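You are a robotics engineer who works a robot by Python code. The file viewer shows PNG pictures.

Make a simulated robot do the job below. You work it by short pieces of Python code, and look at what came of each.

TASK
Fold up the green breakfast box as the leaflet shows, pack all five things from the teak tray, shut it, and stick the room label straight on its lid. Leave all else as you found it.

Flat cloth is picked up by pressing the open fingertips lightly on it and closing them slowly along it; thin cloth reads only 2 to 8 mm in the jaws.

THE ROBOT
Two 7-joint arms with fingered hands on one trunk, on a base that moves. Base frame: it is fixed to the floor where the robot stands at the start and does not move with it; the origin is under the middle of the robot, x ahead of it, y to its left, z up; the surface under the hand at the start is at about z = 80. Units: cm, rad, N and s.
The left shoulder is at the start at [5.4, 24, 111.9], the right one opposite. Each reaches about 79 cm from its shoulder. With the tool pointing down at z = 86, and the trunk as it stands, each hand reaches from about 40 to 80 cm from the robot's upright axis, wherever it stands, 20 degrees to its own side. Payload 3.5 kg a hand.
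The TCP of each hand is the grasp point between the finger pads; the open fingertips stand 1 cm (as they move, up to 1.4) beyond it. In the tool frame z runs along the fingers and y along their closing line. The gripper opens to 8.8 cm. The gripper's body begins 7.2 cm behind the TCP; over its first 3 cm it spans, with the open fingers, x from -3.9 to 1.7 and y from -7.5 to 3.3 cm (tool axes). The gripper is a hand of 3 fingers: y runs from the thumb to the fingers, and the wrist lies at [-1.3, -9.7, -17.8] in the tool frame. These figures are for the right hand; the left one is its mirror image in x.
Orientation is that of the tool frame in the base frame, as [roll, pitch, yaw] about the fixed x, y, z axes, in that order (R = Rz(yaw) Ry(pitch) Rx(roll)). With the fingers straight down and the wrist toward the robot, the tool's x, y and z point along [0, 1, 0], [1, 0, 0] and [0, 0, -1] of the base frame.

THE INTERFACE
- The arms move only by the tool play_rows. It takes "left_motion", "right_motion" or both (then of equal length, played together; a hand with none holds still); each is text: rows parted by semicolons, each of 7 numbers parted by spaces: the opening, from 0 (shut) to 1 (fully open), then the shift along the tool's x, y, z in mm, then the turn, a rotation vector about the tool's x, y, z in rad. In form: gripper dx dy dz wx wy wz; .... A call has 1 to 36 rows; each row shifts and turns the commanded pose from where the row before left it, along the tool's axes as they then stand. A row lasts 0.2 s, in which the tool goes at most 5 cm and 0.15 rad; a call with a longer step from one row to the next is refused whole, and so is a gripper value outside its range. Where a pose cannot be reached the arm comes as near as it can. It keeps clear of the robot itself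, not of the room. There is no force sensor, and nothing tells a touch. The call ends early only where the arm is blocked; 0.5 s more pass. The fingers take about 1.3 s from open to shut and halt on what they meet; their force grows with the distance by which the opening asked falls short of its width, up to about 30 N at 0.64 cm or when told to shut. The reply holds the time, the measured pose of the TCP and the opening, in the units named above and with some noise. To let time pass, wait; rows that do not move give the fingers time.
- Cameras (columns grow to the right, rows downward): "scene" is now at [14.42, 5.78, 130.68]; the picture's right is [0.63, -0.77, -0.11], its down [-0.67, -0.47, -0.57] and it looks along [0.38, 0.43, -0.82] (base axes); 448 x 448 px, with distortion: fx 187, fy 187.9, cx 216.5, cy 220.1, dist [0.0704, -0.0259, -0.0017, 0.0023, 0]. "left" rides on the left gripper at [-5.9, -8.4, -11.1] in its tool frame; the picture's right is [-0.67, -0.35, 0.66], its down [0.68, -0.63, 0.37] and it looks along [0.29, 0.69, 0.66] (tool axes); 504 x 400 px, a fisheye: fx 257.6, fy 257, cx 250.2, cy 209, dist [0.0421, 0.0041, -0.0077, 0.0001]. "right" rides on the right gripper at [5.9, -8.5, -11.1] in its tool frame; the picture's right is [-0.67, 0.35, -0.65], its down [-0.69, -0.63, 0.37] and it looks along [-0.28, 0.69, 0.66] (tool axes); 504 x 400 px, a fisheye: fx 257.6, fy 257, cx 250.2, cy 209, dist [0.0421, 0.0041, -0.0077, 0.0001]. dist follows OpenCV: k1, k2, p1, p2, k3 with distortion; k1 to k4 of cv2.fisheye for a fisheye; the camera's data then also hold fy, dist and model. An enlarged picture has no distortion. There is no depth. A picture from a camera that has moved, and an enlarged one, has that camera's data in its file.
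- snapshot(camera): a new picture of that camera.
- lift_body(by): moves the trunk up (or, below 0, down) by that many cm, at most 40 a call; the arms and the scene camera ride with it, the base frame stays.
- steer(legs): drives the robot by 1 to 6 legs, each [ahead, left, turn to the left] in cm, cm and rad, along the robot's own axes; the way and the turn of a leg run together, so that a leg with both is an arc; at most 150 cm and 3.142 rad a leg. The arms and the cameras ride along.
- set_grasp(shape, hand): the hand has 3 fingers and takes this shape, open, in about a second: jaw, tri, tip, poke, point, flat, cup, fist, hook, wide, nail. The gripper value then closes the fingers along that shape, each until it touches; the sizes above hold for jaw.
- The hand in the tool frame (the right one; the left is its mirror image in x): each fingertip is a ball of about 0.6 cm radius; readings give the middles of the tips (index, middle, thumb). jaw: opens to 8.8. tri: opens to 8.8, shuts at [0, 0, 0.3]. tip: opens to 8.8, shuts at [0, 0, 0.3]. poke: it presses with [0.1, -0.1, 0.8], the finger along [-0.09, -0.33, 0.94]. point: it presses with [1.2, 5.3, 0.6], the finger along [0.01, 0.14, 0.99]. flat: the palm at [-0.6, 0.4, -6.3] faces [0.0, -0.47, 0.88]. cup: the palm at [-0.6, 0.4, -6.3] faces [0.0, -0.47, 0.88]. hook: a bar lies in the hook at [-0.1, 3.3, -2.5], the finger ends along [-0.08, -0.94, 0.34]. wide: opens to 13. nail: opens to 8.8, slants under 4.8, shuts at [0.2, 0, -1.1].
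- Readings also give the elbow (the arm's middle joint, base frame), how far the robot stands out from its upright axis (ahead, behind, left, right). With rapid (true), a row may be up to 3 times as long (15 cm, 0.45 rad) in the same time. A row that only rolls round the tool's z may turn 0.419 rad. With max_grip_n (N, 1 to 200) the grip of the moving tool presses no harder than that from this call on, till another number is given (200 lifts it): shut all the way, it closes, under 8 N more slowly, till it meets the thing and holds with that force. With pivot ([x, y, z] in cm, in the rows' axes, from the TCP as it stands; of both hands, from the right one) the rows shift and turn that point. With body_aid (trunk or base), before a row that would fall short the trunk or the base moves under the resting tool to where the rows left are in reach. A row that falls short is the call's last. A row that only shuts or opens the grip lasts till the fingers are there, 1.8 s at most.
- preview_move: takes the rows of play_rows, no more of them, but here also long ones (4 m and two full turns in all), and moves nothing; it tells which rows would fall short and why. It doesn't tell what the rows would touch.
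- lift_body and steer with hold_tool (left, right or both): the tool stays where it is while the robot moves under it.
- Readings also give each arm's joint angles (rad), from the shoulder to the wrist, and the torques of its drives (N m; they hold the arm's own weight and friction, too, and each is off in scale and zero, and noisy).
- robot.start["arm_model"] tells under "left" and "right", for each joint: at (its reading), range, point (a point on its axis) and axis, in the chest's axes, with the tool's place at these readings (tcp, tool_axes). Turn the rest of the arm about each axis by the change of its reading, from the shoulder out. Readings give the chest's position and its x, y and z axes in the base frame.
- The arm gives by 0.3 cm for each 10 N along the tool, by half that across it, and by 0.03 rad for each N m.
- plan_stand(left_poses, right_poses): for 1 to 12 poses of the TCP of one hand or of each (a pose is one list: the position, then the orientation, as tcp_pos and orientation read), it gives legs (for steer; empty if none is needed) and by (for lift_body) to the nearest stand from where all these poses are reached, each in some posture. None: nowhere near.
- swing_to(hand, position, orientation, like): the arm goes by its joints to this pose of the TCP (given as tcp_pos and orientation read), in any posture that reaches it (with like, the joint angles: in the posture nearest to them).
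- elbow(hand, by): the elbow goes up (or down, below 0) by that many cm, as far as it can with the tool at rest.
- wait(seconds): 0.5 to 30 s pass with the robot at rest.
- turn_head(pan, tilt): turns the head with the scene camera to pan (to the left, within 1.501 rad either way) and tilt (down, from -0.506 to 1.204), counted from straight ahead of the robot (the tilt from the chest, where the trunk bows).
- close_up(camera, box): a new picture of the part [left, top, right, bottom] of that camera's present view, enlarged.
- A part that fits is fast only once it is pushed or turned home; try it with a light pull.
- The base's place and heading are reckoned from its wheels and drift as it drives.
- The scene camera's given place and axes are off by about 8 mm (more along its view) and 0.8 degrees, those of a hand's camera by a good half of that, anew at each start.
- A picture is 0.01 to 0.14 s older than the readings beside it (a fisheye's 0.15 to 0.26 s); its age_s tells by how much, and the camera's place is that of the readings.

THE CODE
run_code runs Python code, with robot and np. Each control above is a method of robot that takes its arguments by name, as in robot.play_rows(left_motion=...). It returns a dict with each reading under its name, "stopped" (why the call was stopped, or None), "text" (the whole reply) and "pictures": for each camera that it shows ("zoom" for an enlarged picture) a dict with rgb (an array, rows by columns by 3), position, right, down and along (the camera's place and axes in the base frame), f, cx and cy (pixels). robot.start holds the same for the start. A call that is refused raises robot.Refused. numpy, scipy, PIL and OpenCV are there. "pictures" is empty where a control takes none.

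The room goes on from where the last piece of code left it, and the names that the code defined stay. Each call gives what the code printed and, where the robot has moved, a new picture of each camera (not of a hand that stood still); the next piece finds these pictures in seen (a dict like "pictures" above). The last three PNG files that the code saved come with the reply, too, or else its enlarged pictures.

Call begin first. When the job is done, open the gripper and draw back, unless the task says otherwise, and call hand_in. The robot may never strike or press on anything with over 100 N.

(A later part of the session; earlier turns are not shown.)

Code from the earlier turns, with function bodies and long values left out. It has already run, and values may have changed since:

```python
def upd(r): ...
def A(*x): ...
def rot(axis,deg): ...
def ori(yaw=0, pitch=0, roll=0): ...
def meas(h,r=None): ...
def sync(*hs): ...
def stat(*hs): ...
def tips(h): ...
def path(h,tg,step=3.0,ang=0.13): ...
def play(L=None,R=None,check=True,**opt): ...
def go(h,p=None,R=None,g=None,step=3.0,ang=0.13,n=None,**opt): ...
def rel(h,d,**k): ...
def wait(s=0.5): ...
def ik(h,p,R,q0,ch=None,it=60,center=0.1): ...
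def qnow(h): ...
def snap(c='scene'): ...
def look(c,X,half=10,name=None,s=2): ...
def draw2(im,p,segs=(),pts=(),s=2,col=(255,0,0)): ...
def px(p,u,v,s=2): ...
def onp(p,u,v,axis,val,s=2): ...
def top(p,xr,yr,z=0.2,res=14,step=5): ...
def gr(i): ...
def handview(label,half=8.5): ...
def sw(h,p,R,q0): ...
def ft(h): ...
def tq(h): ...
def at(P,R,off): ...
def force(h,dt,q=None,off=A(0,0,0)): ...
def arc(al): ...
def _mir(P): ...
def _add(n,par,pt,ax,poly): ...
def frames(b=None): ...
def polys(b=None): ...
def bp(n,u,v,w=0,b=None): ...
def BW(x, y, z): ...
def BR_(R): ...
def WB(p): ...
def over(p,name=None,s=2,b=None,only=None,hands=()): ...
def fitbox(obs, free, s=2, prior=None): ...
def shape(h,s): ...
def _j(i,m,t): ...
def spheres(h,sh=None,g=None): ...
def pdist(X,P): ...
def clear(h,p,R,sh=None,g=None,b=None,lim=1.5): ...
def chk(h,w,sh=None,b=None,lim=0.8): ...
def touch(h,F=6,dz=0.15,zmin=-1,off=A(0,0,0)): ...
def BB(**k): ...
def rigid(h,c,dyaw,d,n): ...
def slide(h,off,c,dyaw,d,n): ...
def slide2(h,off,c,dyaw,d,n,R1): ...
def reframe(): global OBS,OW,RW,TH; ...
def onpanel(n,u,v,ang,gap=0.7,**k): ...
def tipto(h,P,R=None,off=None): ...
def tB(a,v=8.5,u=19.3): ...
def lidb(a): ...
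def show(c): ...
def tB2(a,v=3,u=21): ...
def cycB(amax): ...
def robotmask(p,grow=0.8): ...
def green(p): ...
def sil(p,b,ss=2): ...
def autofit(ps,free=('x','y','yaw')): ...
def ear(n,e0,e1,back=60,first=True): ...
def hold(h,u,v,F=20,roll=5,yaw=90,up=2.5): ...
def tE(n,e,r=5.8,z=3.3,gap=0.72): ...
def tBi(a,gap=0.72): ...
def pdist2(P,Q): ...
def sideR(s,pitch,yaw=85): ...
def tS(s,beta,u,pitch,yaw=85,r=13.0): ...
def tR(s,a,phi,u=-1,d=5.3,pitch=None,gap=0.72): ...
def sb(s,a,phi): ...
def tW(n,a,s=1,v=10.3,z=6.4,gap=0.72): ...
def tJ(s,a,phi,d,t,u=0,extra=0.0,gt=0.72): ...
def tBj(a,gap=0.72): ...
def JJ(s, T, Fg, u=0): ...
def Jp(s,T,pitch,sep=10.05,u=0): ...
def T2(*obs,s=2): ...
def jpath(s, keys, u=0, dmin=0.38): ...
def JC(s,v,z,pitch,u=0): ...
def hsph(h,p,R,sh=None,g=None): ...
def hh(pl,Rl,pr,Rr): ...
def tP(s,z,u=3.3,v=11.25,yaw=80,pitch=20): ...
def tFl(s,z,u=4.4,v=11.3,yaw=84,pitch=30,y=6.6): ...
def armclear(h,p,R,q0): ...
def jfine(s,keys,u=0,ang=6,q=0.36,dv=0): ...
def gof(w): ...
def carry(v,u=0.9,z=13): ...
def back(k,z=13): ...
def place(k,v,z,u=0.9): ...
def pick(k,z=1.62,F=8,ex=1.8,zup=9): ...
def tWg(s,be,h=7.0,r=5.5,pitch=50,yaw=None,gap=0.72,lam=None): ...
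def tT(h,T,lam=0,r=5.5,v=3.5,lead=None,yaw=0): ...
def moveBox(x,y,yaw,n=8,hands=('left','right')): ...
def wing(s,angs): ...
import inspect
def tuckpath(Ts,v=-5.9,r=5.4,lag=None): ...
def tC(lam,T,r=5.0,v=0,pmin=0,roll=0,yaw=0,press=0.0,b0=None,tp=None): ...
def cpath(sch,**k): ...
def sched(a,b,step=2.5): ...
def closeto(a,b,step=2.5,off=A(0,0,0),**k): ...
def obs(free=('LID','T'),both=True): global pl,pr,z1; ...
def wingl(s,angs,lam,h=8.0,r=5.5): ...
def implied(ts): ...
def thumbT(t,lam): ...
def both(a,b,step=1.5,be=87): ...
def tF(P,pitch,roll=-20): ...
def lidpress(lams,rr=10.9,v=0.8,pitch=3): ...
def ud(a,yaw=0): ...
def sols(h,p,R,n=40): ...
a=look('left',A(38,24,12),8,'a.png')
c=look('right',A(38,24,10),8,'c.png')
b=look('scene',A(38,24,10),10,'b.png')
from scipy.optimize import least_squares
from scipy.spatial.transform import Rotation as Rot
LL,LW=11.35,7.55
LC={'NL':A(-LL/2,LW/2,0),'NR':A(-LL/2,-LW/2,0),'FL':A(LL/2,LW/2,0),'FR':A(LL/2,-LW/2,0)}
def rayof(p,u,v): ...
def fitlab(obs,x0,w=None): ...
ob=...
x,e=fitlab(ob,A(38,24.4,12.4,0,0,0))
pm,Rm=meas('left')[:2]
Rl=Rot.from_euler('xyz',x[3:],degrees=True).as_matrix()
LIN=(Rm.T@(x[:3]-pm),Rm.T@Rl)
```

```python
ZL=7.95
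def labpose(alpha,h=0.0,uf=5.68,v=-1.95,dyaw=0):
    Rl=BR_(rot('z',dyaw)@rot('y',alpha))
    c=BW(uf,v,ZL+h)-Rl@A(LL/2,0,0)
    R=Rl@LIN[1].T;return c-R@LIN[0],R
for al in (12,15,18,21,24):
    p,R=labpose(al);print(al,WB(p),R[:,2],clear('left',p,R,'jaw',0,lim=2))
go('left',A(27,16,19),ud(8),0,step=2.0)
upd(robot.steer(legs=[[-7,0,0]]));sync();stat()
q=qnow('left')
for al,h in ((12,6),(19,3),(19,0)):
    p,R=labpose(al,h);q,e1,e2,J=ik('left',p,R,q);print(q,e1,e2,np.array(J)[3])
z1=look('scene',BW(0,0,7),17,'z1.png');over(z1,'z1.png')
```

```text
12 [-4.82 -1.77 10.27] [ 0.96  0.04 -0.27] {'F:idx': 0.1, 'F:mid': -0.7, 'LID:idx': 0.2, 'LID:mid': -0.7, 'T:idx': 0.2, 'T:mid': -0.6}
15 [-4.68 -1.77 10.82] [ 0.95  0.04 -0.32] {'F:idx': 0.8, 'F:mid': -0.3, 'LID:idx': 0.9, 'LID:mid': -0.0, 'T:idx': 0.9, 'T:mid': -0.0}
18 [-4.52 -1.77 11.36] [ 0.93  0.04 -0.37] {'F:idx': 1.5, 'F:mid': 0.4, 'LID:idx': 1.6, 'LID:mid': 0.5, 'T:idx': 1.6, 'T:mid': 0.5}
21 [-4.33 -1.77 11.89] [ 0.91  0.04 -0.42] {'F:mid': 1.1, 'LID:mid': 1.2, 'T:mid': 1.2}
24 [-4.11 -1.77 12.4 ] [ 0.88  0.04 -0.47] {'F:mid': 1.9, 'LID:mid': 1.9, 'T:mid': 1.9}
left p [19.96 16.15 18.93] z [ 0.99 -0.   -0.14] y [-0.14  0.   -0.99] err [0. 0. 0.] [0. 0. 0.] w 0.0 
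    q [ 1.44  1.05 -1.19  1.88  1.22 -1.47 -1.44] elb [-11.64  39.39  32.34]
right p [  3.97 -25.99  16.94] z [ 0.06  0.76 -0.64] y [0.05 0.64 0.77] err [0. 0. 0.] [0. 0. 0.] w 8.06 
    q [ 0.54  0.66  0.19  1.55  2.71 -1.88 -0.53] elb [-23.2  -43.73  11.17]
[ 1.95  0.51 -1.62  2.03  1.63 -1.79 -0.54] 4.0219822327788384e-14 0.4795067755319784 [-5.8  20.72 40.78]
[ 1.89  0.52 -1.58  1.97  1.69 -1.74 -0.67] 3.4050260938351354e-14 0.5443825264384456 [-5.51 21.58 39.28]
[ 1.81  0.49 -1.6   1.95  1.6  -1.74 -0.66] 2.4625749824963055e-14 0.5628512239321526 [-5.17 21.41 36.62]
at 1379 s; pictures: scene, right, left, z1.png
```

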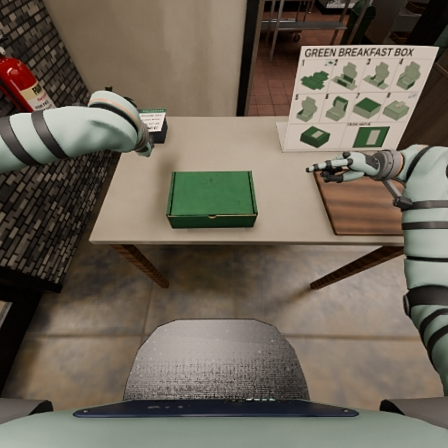

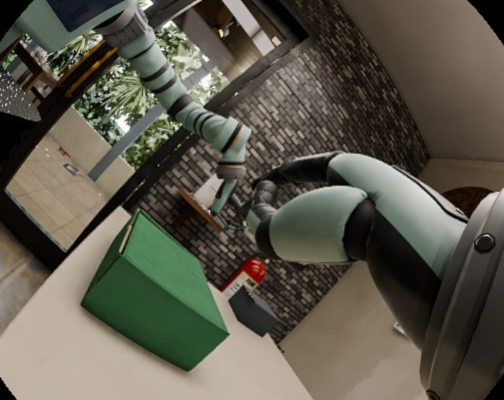

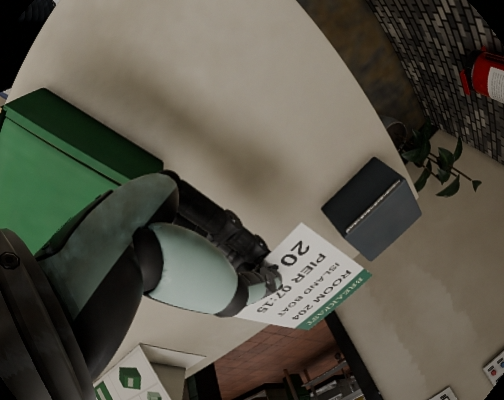

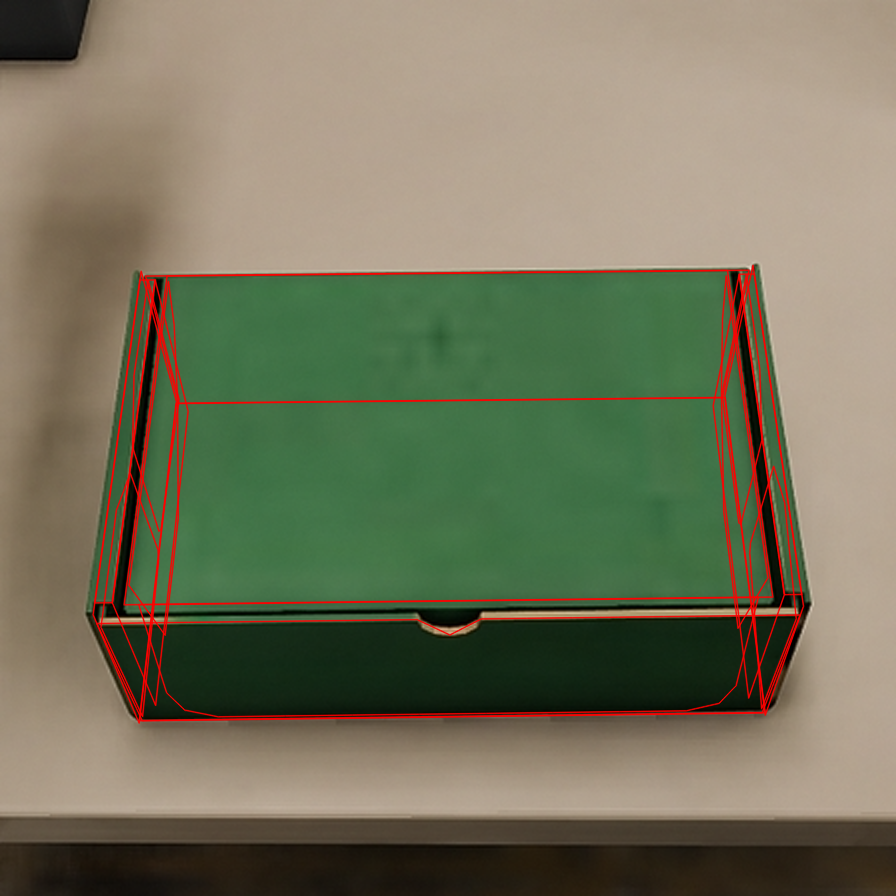

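```python
lidc={k:onp(z1,u,v,'z',7.9) for k,(u,v) in dict(BL=(165,277),BR=(729,271),FL=(126,613),FR=(773,606)).items()}
for k,X in lidc.items(): print(k,X,WB(X))
print(WB(np.mean(list(lidc.values()),0)))
zs0=z1
p,R=labpose(14,7);p2,R2=labpose(19,3)
w=path('left',[(p,R,0),(p2,R2,0)],step=2.0,ang=0.08);chk('left',w);play(L=w)
wait(1);stat()
a=look('left',BW(2,-2,9),13,'a.png')
c=look('right',BW(0,-2,10),11,'c.png')
b=look('scene',BW(0,0,9),17,'b.png')
```

```text
BL [15.65  9.77  7.9 ] [ 7.77 11.18  7.9 ]
BR [ 15.88 -12.61   7.9 ] [  7.8 -11.2   7.9]
FL [-0.05  9.49  7.9 ] [-7.93 11.04  7.9 ]
FR [  0.12 -12.7    7.9 ] [ -7.96 -11.14   7.9 ]
[-0.08 -0.03  7.9 ]
clear left {}
left p [ 3.57 -3.58 14.53] z [ 0.92  0.04 -0.38] y [-0.39  0.02 -0.92] err [ 0.04 -0.29 -0.  ] [-0.23 -0.25  0.11] w 0.0 
    q [ 1.71  0.5  -1.39  1.98  1.71 -2.   -0.62] elb [-5.06 22.85 34.03]
right p [  3.97 -26.04  16.95] z [ 0.05  0.76 -0.64] y [0.05 0.64 0.77] err [-0.   -0.05  0.01] [0.06 0.05 0.11] w 8.06 
    q [ 0.54  0.66  0.19  1.55  2.71 -1.87 -0.53] elb [-23.31 -43.49  11.13]
at 1384 s; pictures: scene, left, a.png, c.png, b.png
```

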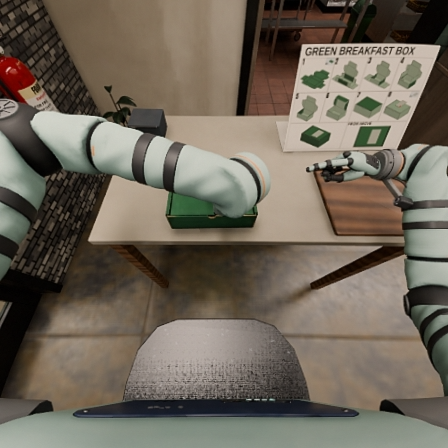

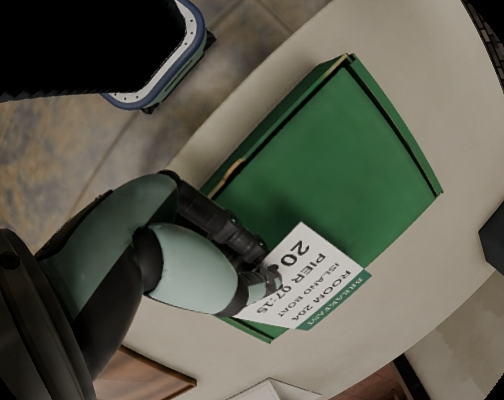

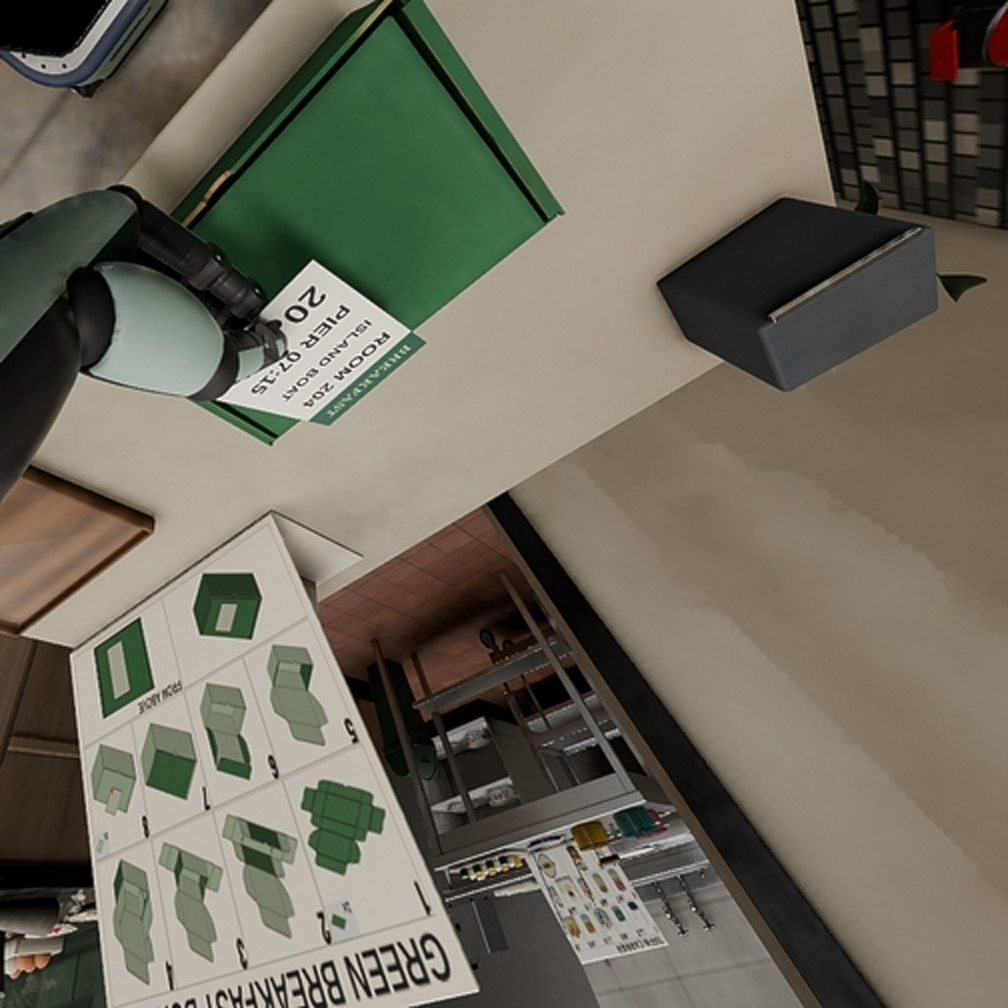

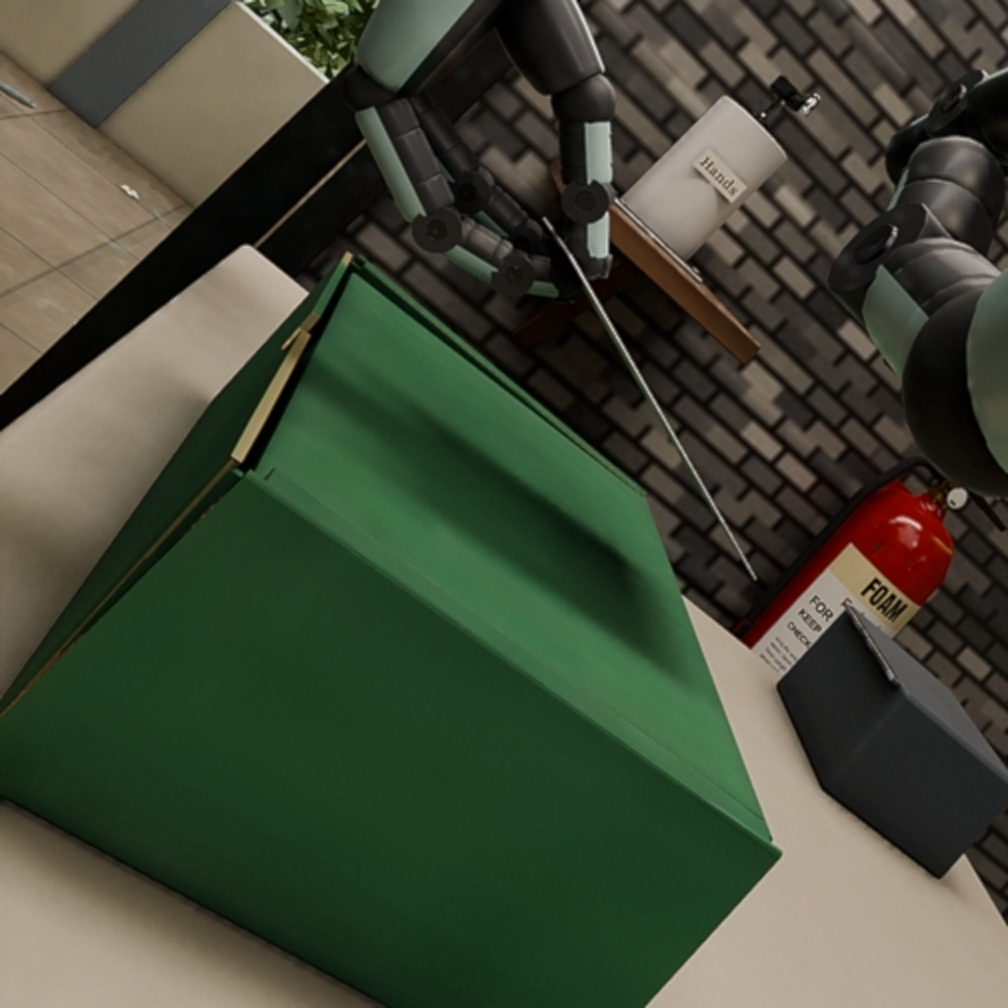

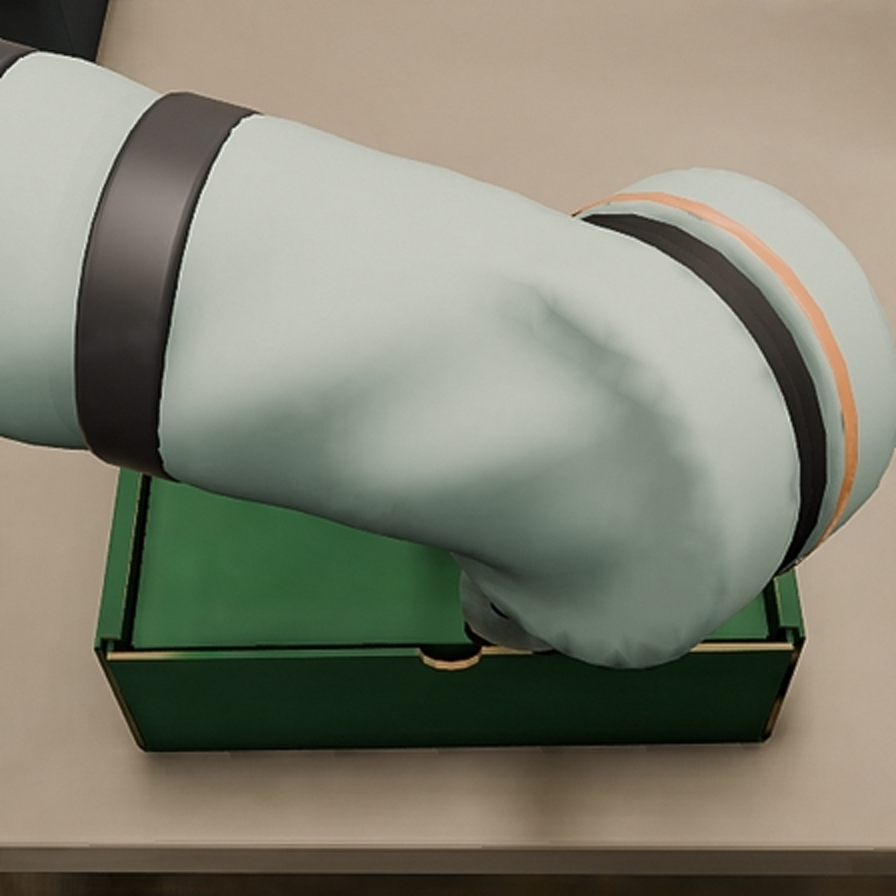

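```python
shape('right','jaw');go('right',g=0,n=1,max_grip_n=25,check=False);wait(1.0)
pm,Rm=meas('right')[:2];TR=(tips('right')-pm)@Rm;print(TR)
def tP(u,v,z,pitch=25,yaw=90,roll=0):
    R=BR_(rot('y',roll)@ori(yaw,pitch));return BW(u,v,z)-R@TR[2],R
for t in (tP(5,-8,17),tP(4.9,-1.95,8.9)):
    print(ik('right',*t,qnow('right'))[:3],hh(*labpose(19,0),*t))
w=path('right',[(A(10,-20,18),tP(5,-8,17)[1],0),tP(5.5,-8,17)+(0,)]);chk('right',w);play(R=w)
wait(0.5);stat()
a=look('left',BW(0,0,9),11,'a.png')
c=look('right',BW(0,-2,9),12,'c.png')
```

```text
[[ 0.53 -0.2   0.19]
 [-0.89 -0.06  0.24]
 [-0.16  0.   -0.05]]
(array([ 1.05,  0.46, -0.2 ,  1.31,  2.17, -1.82, -0.39]), np.float64(3.897044740918802e-14), np.float64(0.6942377715553039)) 9.84
(array([ 0.99,  0.29, -0.25,  1.2 ,  1.96, -1.66, -0.58]), np.float64(4.4402997302135205e-14), np.float64(0.6935500338935372)) 6.91
clear right {}
left p [ 3.52 -3.33 14.54] z [ 0.92  0.04 -0.38] y [-0.39  0.02 -0.92] err [-0.02 -0.04  0.01] [-0.29 -0.25  0.11] w 0.0 
    q [ 1.71  0.5  -1.4   1.98  1.71 -2.   -0.62] elb [-4.92 22.78 34.27]
right p [13.34 -9.2  16.94] z [-0.01  0.42 -0.91] y [-0.01  0.91  0.42] err [-0.06  0.21 -0.01] [0.07 0.06 0.25] w 0.0 
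    q [ 1.06  0.48 -0.22  1.29  2.19 -1.8  -0.41] elb [-10.53 -34.27  18.11]
at 1392 s; pictures: scene, right, a.png, c.png
```

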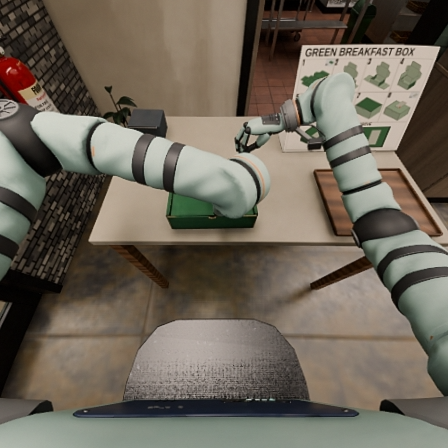

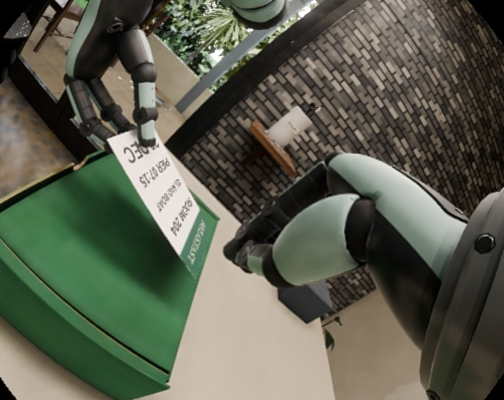

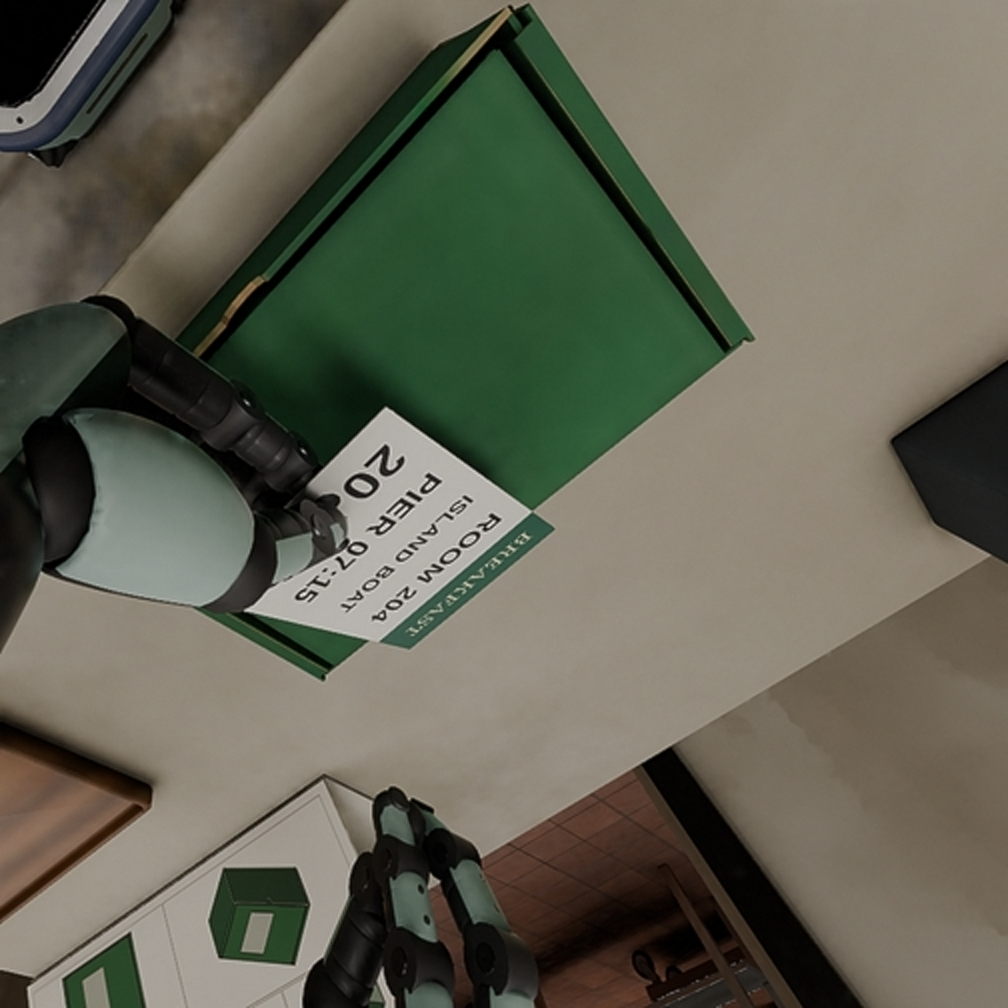

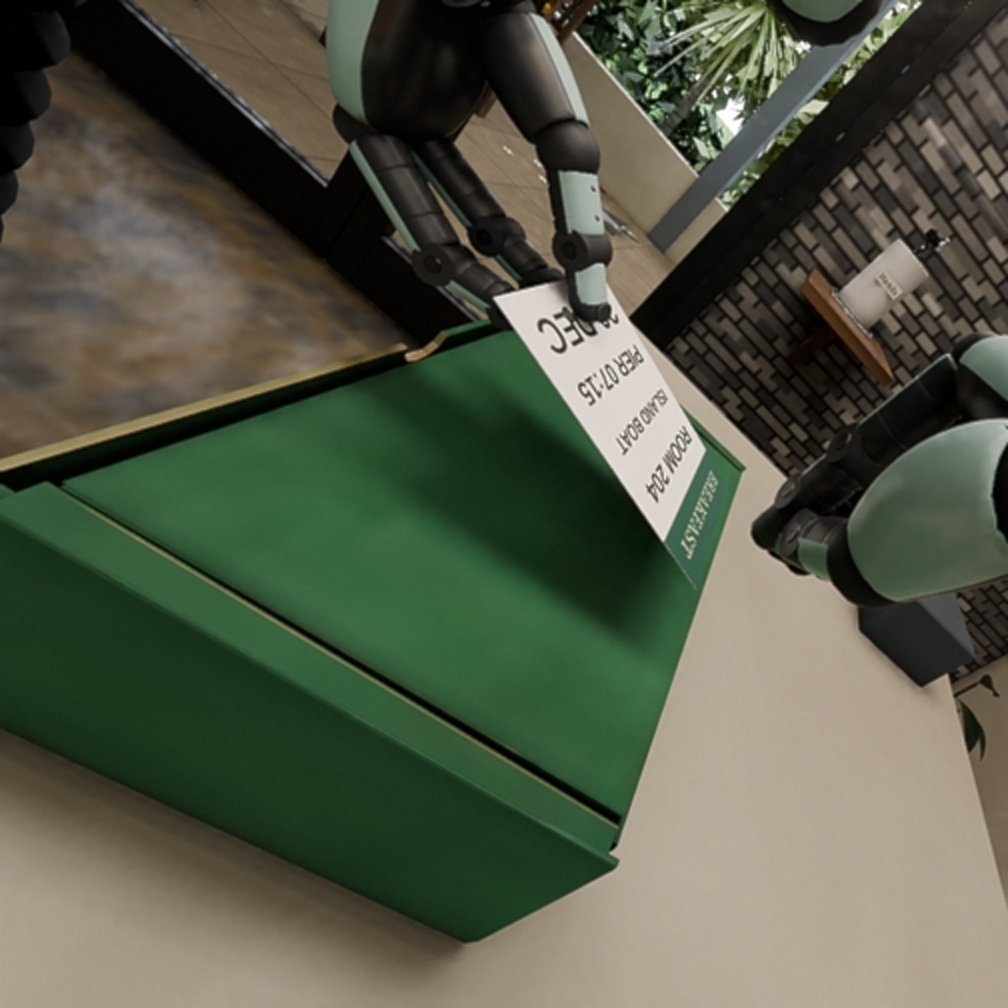

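```python
print('left cam: lid FL',WB(onp(a,491,48,'z',7.9)),'BL',WB(onp(a,724,353,'z',7.9)),'wall BL',WB(onp(a,753,340,'z',8.1)),'wall BR',WB(onp(a,326,680,'z',8.1)),'lid back edge',WB(onp(a,534,508,'z',7.9)),WB(onp(a,364,645,'z',7.9)))
print('right cam: lid FR',WB(onp(c,62,487,'z',7.9)),'BR',WB(onp(c,621,820,'z',7.9)),'wall BL',WB(onp(c,746,467,'z',8.1)),'wall BR',WB(onp(c,619,863,'z',8.1)))
print('scene: wall BL',WB(onp(zs0,134,272,'z',8.1)),'wall BR',WB(onp(zs0,759,265,'z',8.1)))
ob=[('NL',a,386,406),('FL',a,554,527),('FR',a,410,649),('NR',c,492,297),('FR',c,698,590)]
x,e=fitlab(ob,np.r_[BW(0,-2,12.8),0,19,0]);print(WB(x[:3]),x[3:],e)
Rl=Rot.from_euler('xyz',x[3:],degrees=True).as_matrix()
for k in LC: print(k,WB(x[:3]+Rl@LC[k]))
pm,Rm=meas('left')[:2];print(Rm.T@(x[:3]-pm),Rm.T@Rl)
Rl0=Rm@LIN[1];c0=pm+Rm@LIN[0]
for k in LC: print('old',k,WB(c0+Rl0@LC[k]))
a2=look('left',x[:3],6.5,'a.png');c2=look('right',x[:3],7,'c.png')
```

```text
left cam: lid FL [-7.77 11.18  7.9 ] BL [ 7.91 11.52  7.9 ] wall BL [ 8.11 12.54  8.1 ] wall BR [  8.32 -12.05   8.1 ] lid back edge [8.12 1.67 7.9 ] [ 8.27 -9.21  7.9 ]
right cam: lid FR [ -7.25 -11.47   7.9 ] BR [  7.81 -11.38   7.9 ] wall BL [ 7.98 11.9   8.1 ] wall BR [  8.09 -12.42   8.1 ]
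scene: wall BL [ 7.86 12.38  8.1 ] wall BR [  7.91 -12.38   8.1 ]
[ 0.31 -1.88 13.09] [-1.02 16.76  1.19] [0.05 0.09 0.11 0.14 0.12]
NL [-5.19  1.83 14.67]
NR [-5.06 -5.72 14.79]
FL [ 5.68  1.96 11.39]
FR [ 5.81 -5.59 11.52]
[ 0.2  -0.51  4.97] [[ 0.01 -1.   -0.05]
 [-0.1   0.05 -0.99]
 [ 0.99  0.02 -0.1 ]]
old NL [-5.08  1.79 14.63]
old NR [-5.06 -5.76 14.67]
old FL [ 5.67  1.79 10.98]
old FR [ 5.69 -5.76 11.02]
at 1392 s; pictures: a.png, c.png
```

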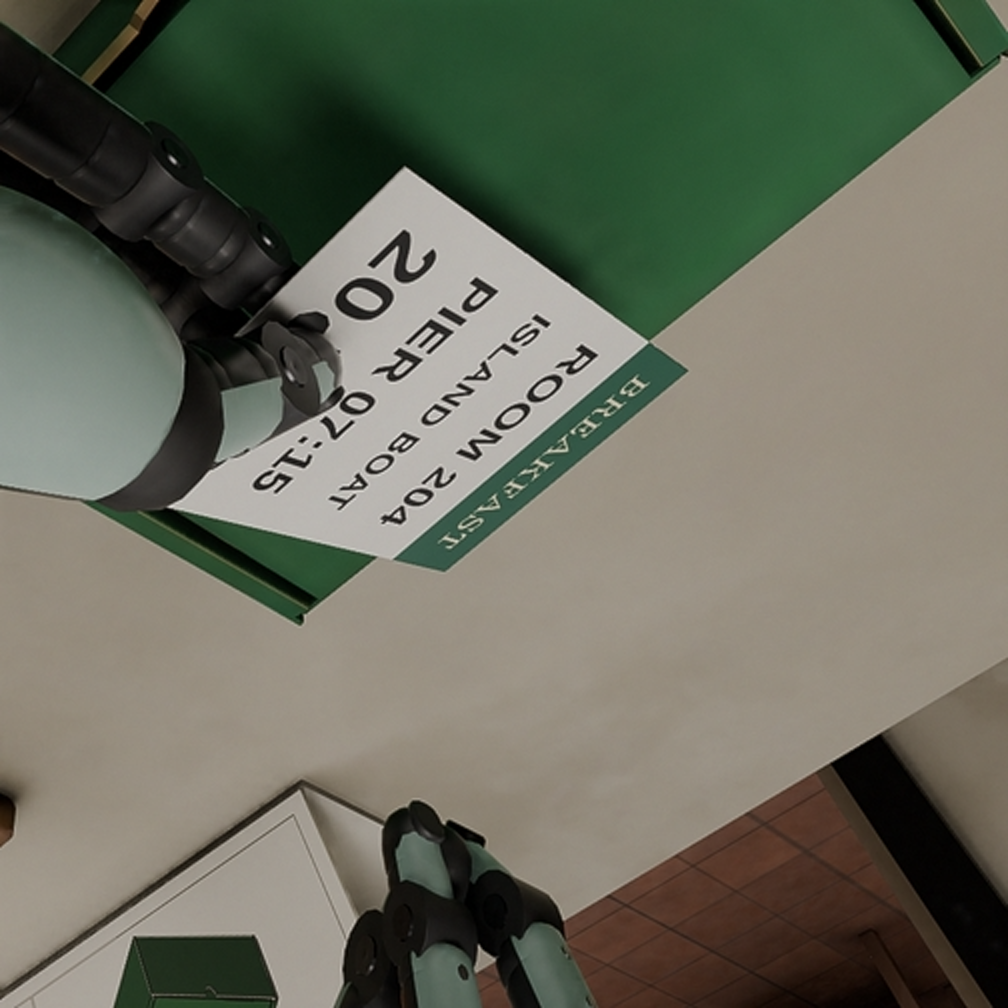

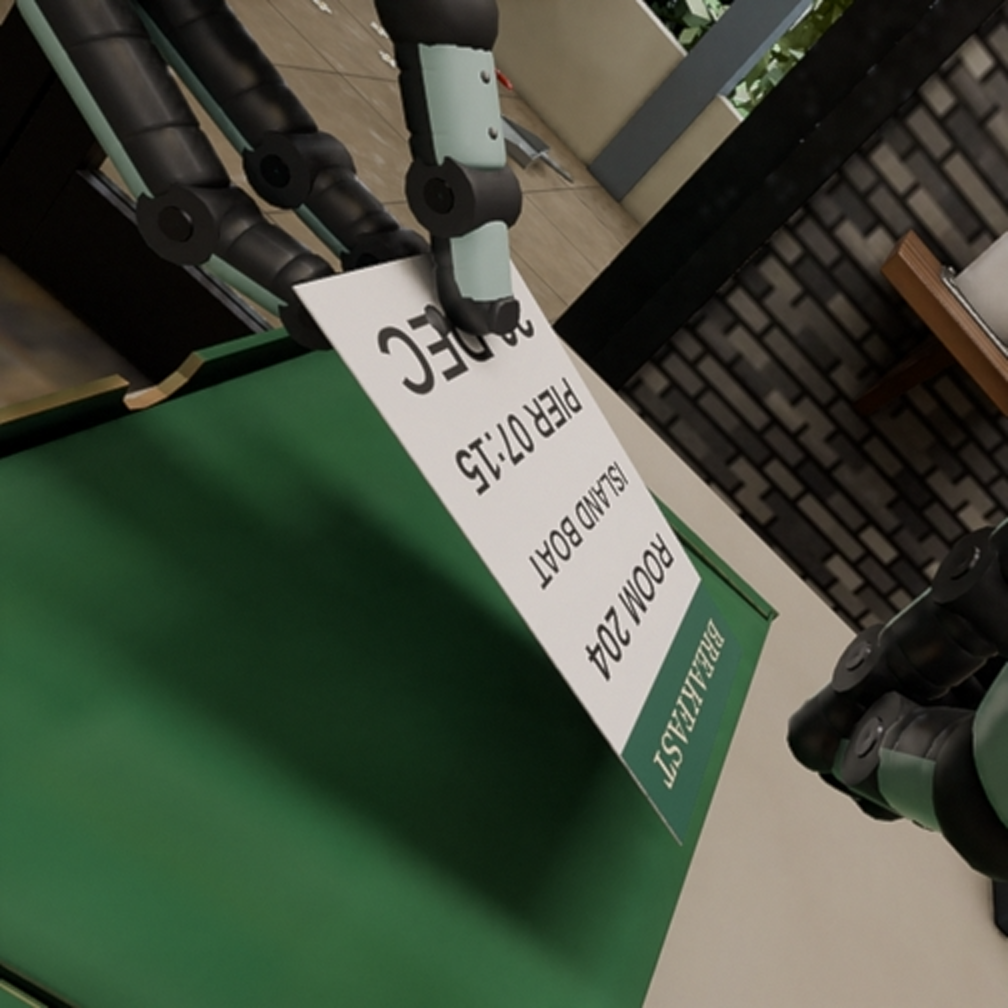

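```python
LIN0=LIN;LIN=(Rm.T@(x[:3]-pm),Rm.T@Rl)
def labpose2(alpha,h): 
    return labpose(alpha,h,uf=5.76,v=-1.87,dyaw=0.6)
p,R=labpose2(19.5,0.0);print(WB(p),R[:,2],clear('left',p,R,'jaw',0,lim=2),clear('left',p,R,'jaw',0.1,lim=2))
p,R=labpose2(19.5,0.6)
go('left',p,R,0,n=6)
w=path('right',[tP(5.0,-5,13)+(0,)]);play(R=w)
wait(0.7);stat()
a=look('left',BW(1,-2,9),8,'a.png')
c=look('right',BW(0,-2,9),9,'c.png')
```

```text
[-4.3  -1.85 11.52] [ 0.9   0.04 -0.43] {'F:idx': 2.0, 'F:mid': 0.8, 'LID:idx': 1.9, 'LID:mid': 0.9, 'T:idx': 1.9, 'T:mid': 0.9} {'F:idx': 1.8, 'F:mid': 0.7, 'LID:idx': 1.6, 'LID:mid': 0.8, 'T:idx': 1.8, 'T:mid': 0.8}
left p [ 3.65 -3.5  12.2 ] z [ 0.9   0.04 -0.43] y [-0.43  0.04 -0.9 ] err [-0.05 -0.12  0.08] [-0.22 -0.11 -0.01] w 0.0 
    q [ 1.66  0.48 -1.41  1.94  1.68 -1.97 -0.67] elb [-5.12 22.82 32.48]
right p [12.81 -6.27 13.05] z [-0.01  0.42 -0.91] y [-0.01  0.91  0.42] err [-0.06  0.14  0.1 ] [0.07 0.06 0.25] w 0.0 
    q [ 1.01  0.4  -0.25  1.29  2.08 -1.72 -0.47] elb [-11.57 -32.2   15.93]
at 1395 s; pictures: scene, right, left, a.png, c.png
```

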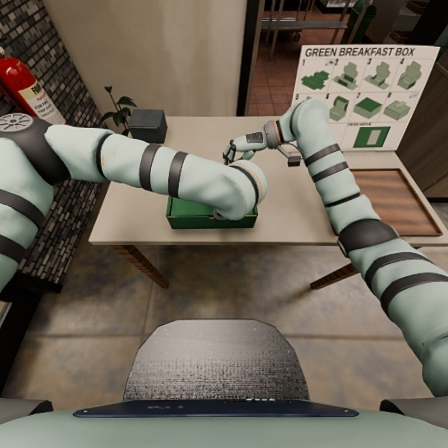

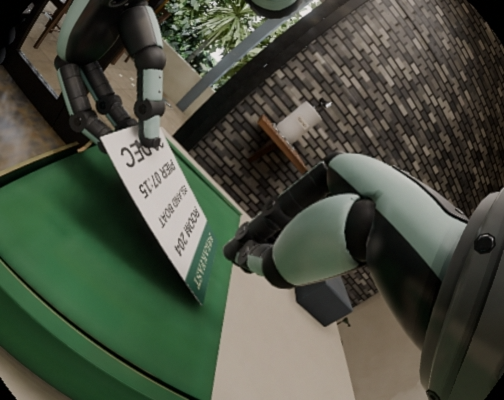

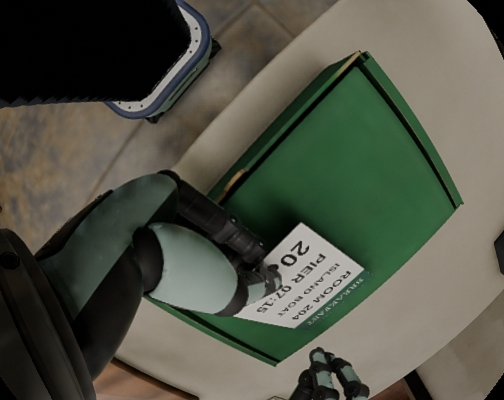

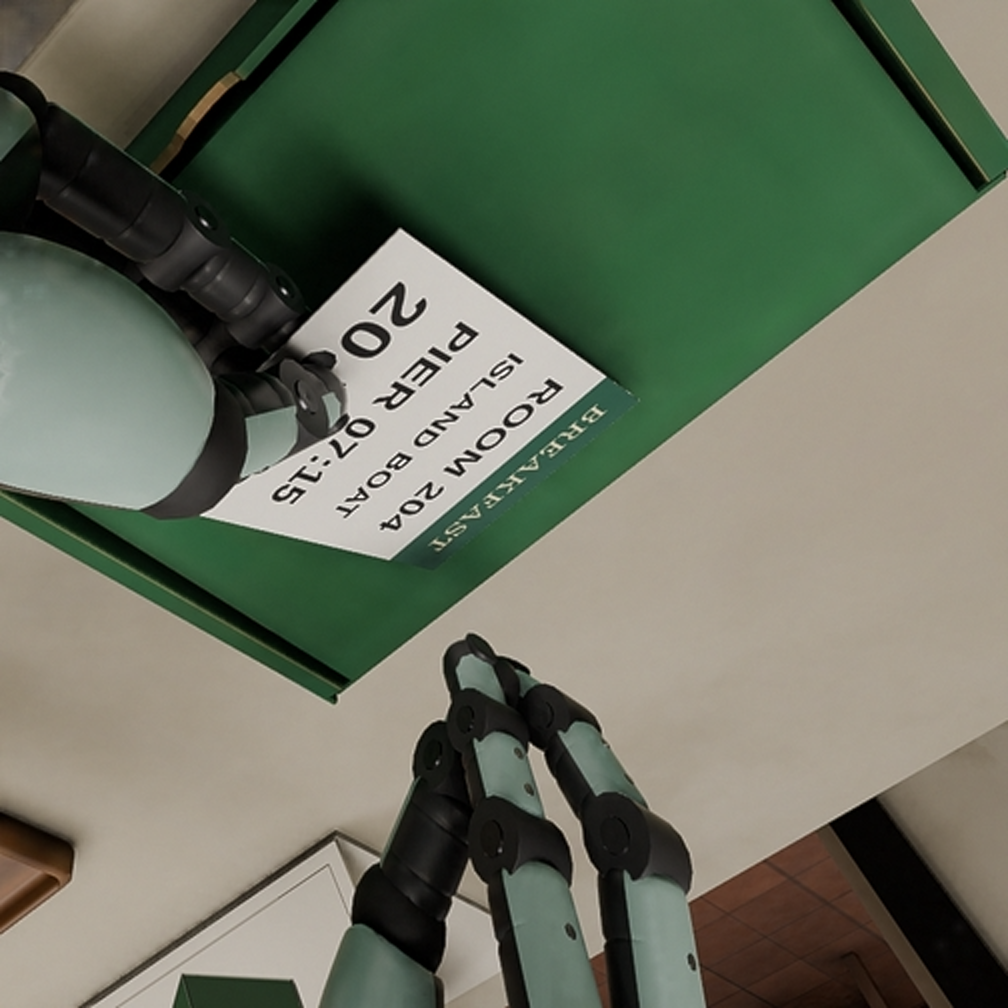

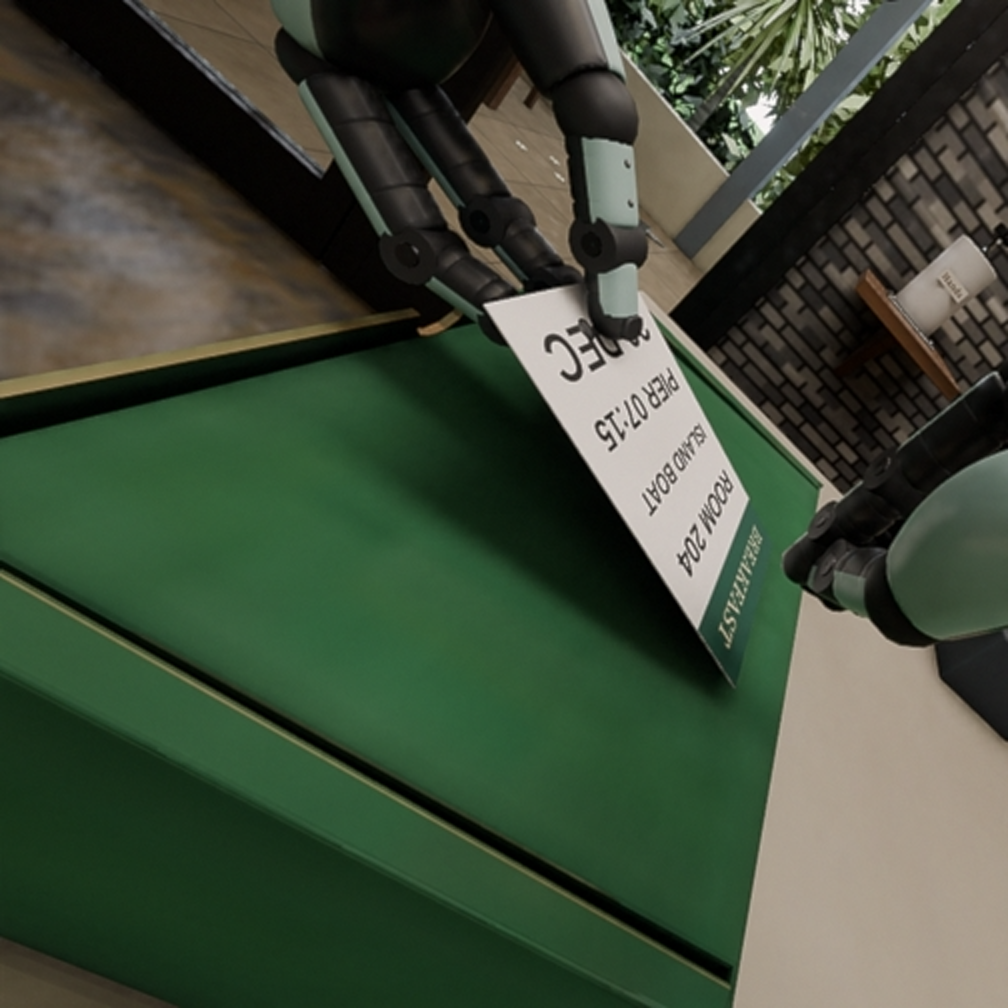

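```python
ob=[('NL',a,400,228),('FL',a,641,401),('FR',a,434,571),('NR',c,481,304),('FR',c,735,687)]
x,e=fitlab(ob,np.r_[BW(0,-2,10.5),0,19,0]);print(WB(x[:3]),x[3:],e)
Rl=Rot.from_euler('xyz',x[3:],degrees=True).as_matrix()
for k in LC: print(k,WB(x[:3]+Rl@LC[k]))
X,e=T2((a,345,688),(c,732,968));print('lid BR',WB(X),e)
X,e=T2((a,434,571),(c,735,687));print('lab FR',WB(X),e)
X,e=T2((a,391,560),(c,698,631));print('lab band R',WB(X),e)
X,e=T2((a,610,378),(c,749,498));print('lab band L',WB(X),e)
print('left: back edge',WB(onp(a,980,191,'z',7.9)),WB(onp(a,660,445,'z',7.9)),WB(onp(a,350,688,'z',7.9)))
print('right: back edge',WB(onp(c,733,960,'z',7.9)),WB(onp(c,786,660,'z',7.9)),WB(onp(c,818,492,'z',7.9)),'right edge',WB(onp(c,2,562,'z',7.9)))
```

```text
[ 0.32 -1.9  10.63] [ 0.13 19.36  1.24] [0.02 0.05 0.05 0.04 0.04]
NL [-5.08  1.8  12.52]
NR [-4.99 -5.75 12.51]
FL [5.63 1.94 8.76]
FR [ 5.72 -5.61  8.74]
lid BR [  7.81 -11.23   8.26] [np.float64(0.03572389510312087), np.float64(0.03572389510312102)]
lab FR [ 5.74 -5.64  8.75] [np.float64(0.037734336091617963), np.float64(0.03773433609161556)]
lab band R [ 3.67 -5.67  9.48] [np.float64(0.035198610335044005), np.float64(0.03519861033504033)]
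lab band L [3.51 1.97 9.49] [np.float64(0.062052132580500456), np.float64(0.06205213258049881)]
left: back edge [ 8.1  11.62  7.9 ] [8.3  1.33 7.9 ] [  8.44 -11.48   7.9 ]
right: back edge [  8.04 -10.93   7.9 ] [ 7.98 -2.22  7.9 ] [ 8.05 11.48  7.9 ] right edge [ -5.53 -11.29   7.9 ]
at 1395 s; pictures: none, as the robot has not moved
```

```python
p,R=labpose(19.5,0.0,uf=5.76,v=-1.9,dyaw=0.35)
go('left',p,R,0,n=4,check=False)
wait(0.5)
def tI(u,v,z,pitch=25,yaw=90):
    R=BR_(ori(yaw,pitch));return BW(u,v,z)-R@TR[0],R
# label surface 1.5 cm from far edge: u=4.28, z=8.15+0.5 ; ball centre along the normal
go('right',*tI(4.48,-1.9,10.3),0,n=4)
wait(0.7);stat();print([WB(t) for t in tips('right')])
r0=tq('right')
a=look('left',BW(1,-2,9),8,'a.png')
c=look('right',BW(1,-2,9),8,'c.png')
```

```text
left p [ 3.6  -3.33 11.51] z [ 0.9   0.03 -0.43] y [-0.43  0.04 -0.9 ] err [-0.1   0.03 -0.01] [-0.28 -0.06  0.01] w 0.0 
    q [ 1.65  0.48 -1.41  1.94  1.66 -1.97 -0.68] elb [-5.25 22.53 31.96]
right p [12.9  -3.09 10.56] z [-0.01  0.42 -0.91] y [-0.01  0.91  0.42] err [-0.1   0.14  0.  ] [0.07 0.06 0.25] w 0.0 
    q [ 1.01  0.32 -0.27  1.23  1.99 -1.66 -0.54] elb [-11.55 -29.88  15.18]
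[array([ 4.38, -1.76, 10.3 ]), array([ 5.8 , -1.61, 10.32]), array([ 5.07, -1.68, 10.61])]
at 1399 s; pictures: scene, right, left, a.png, c.png
```

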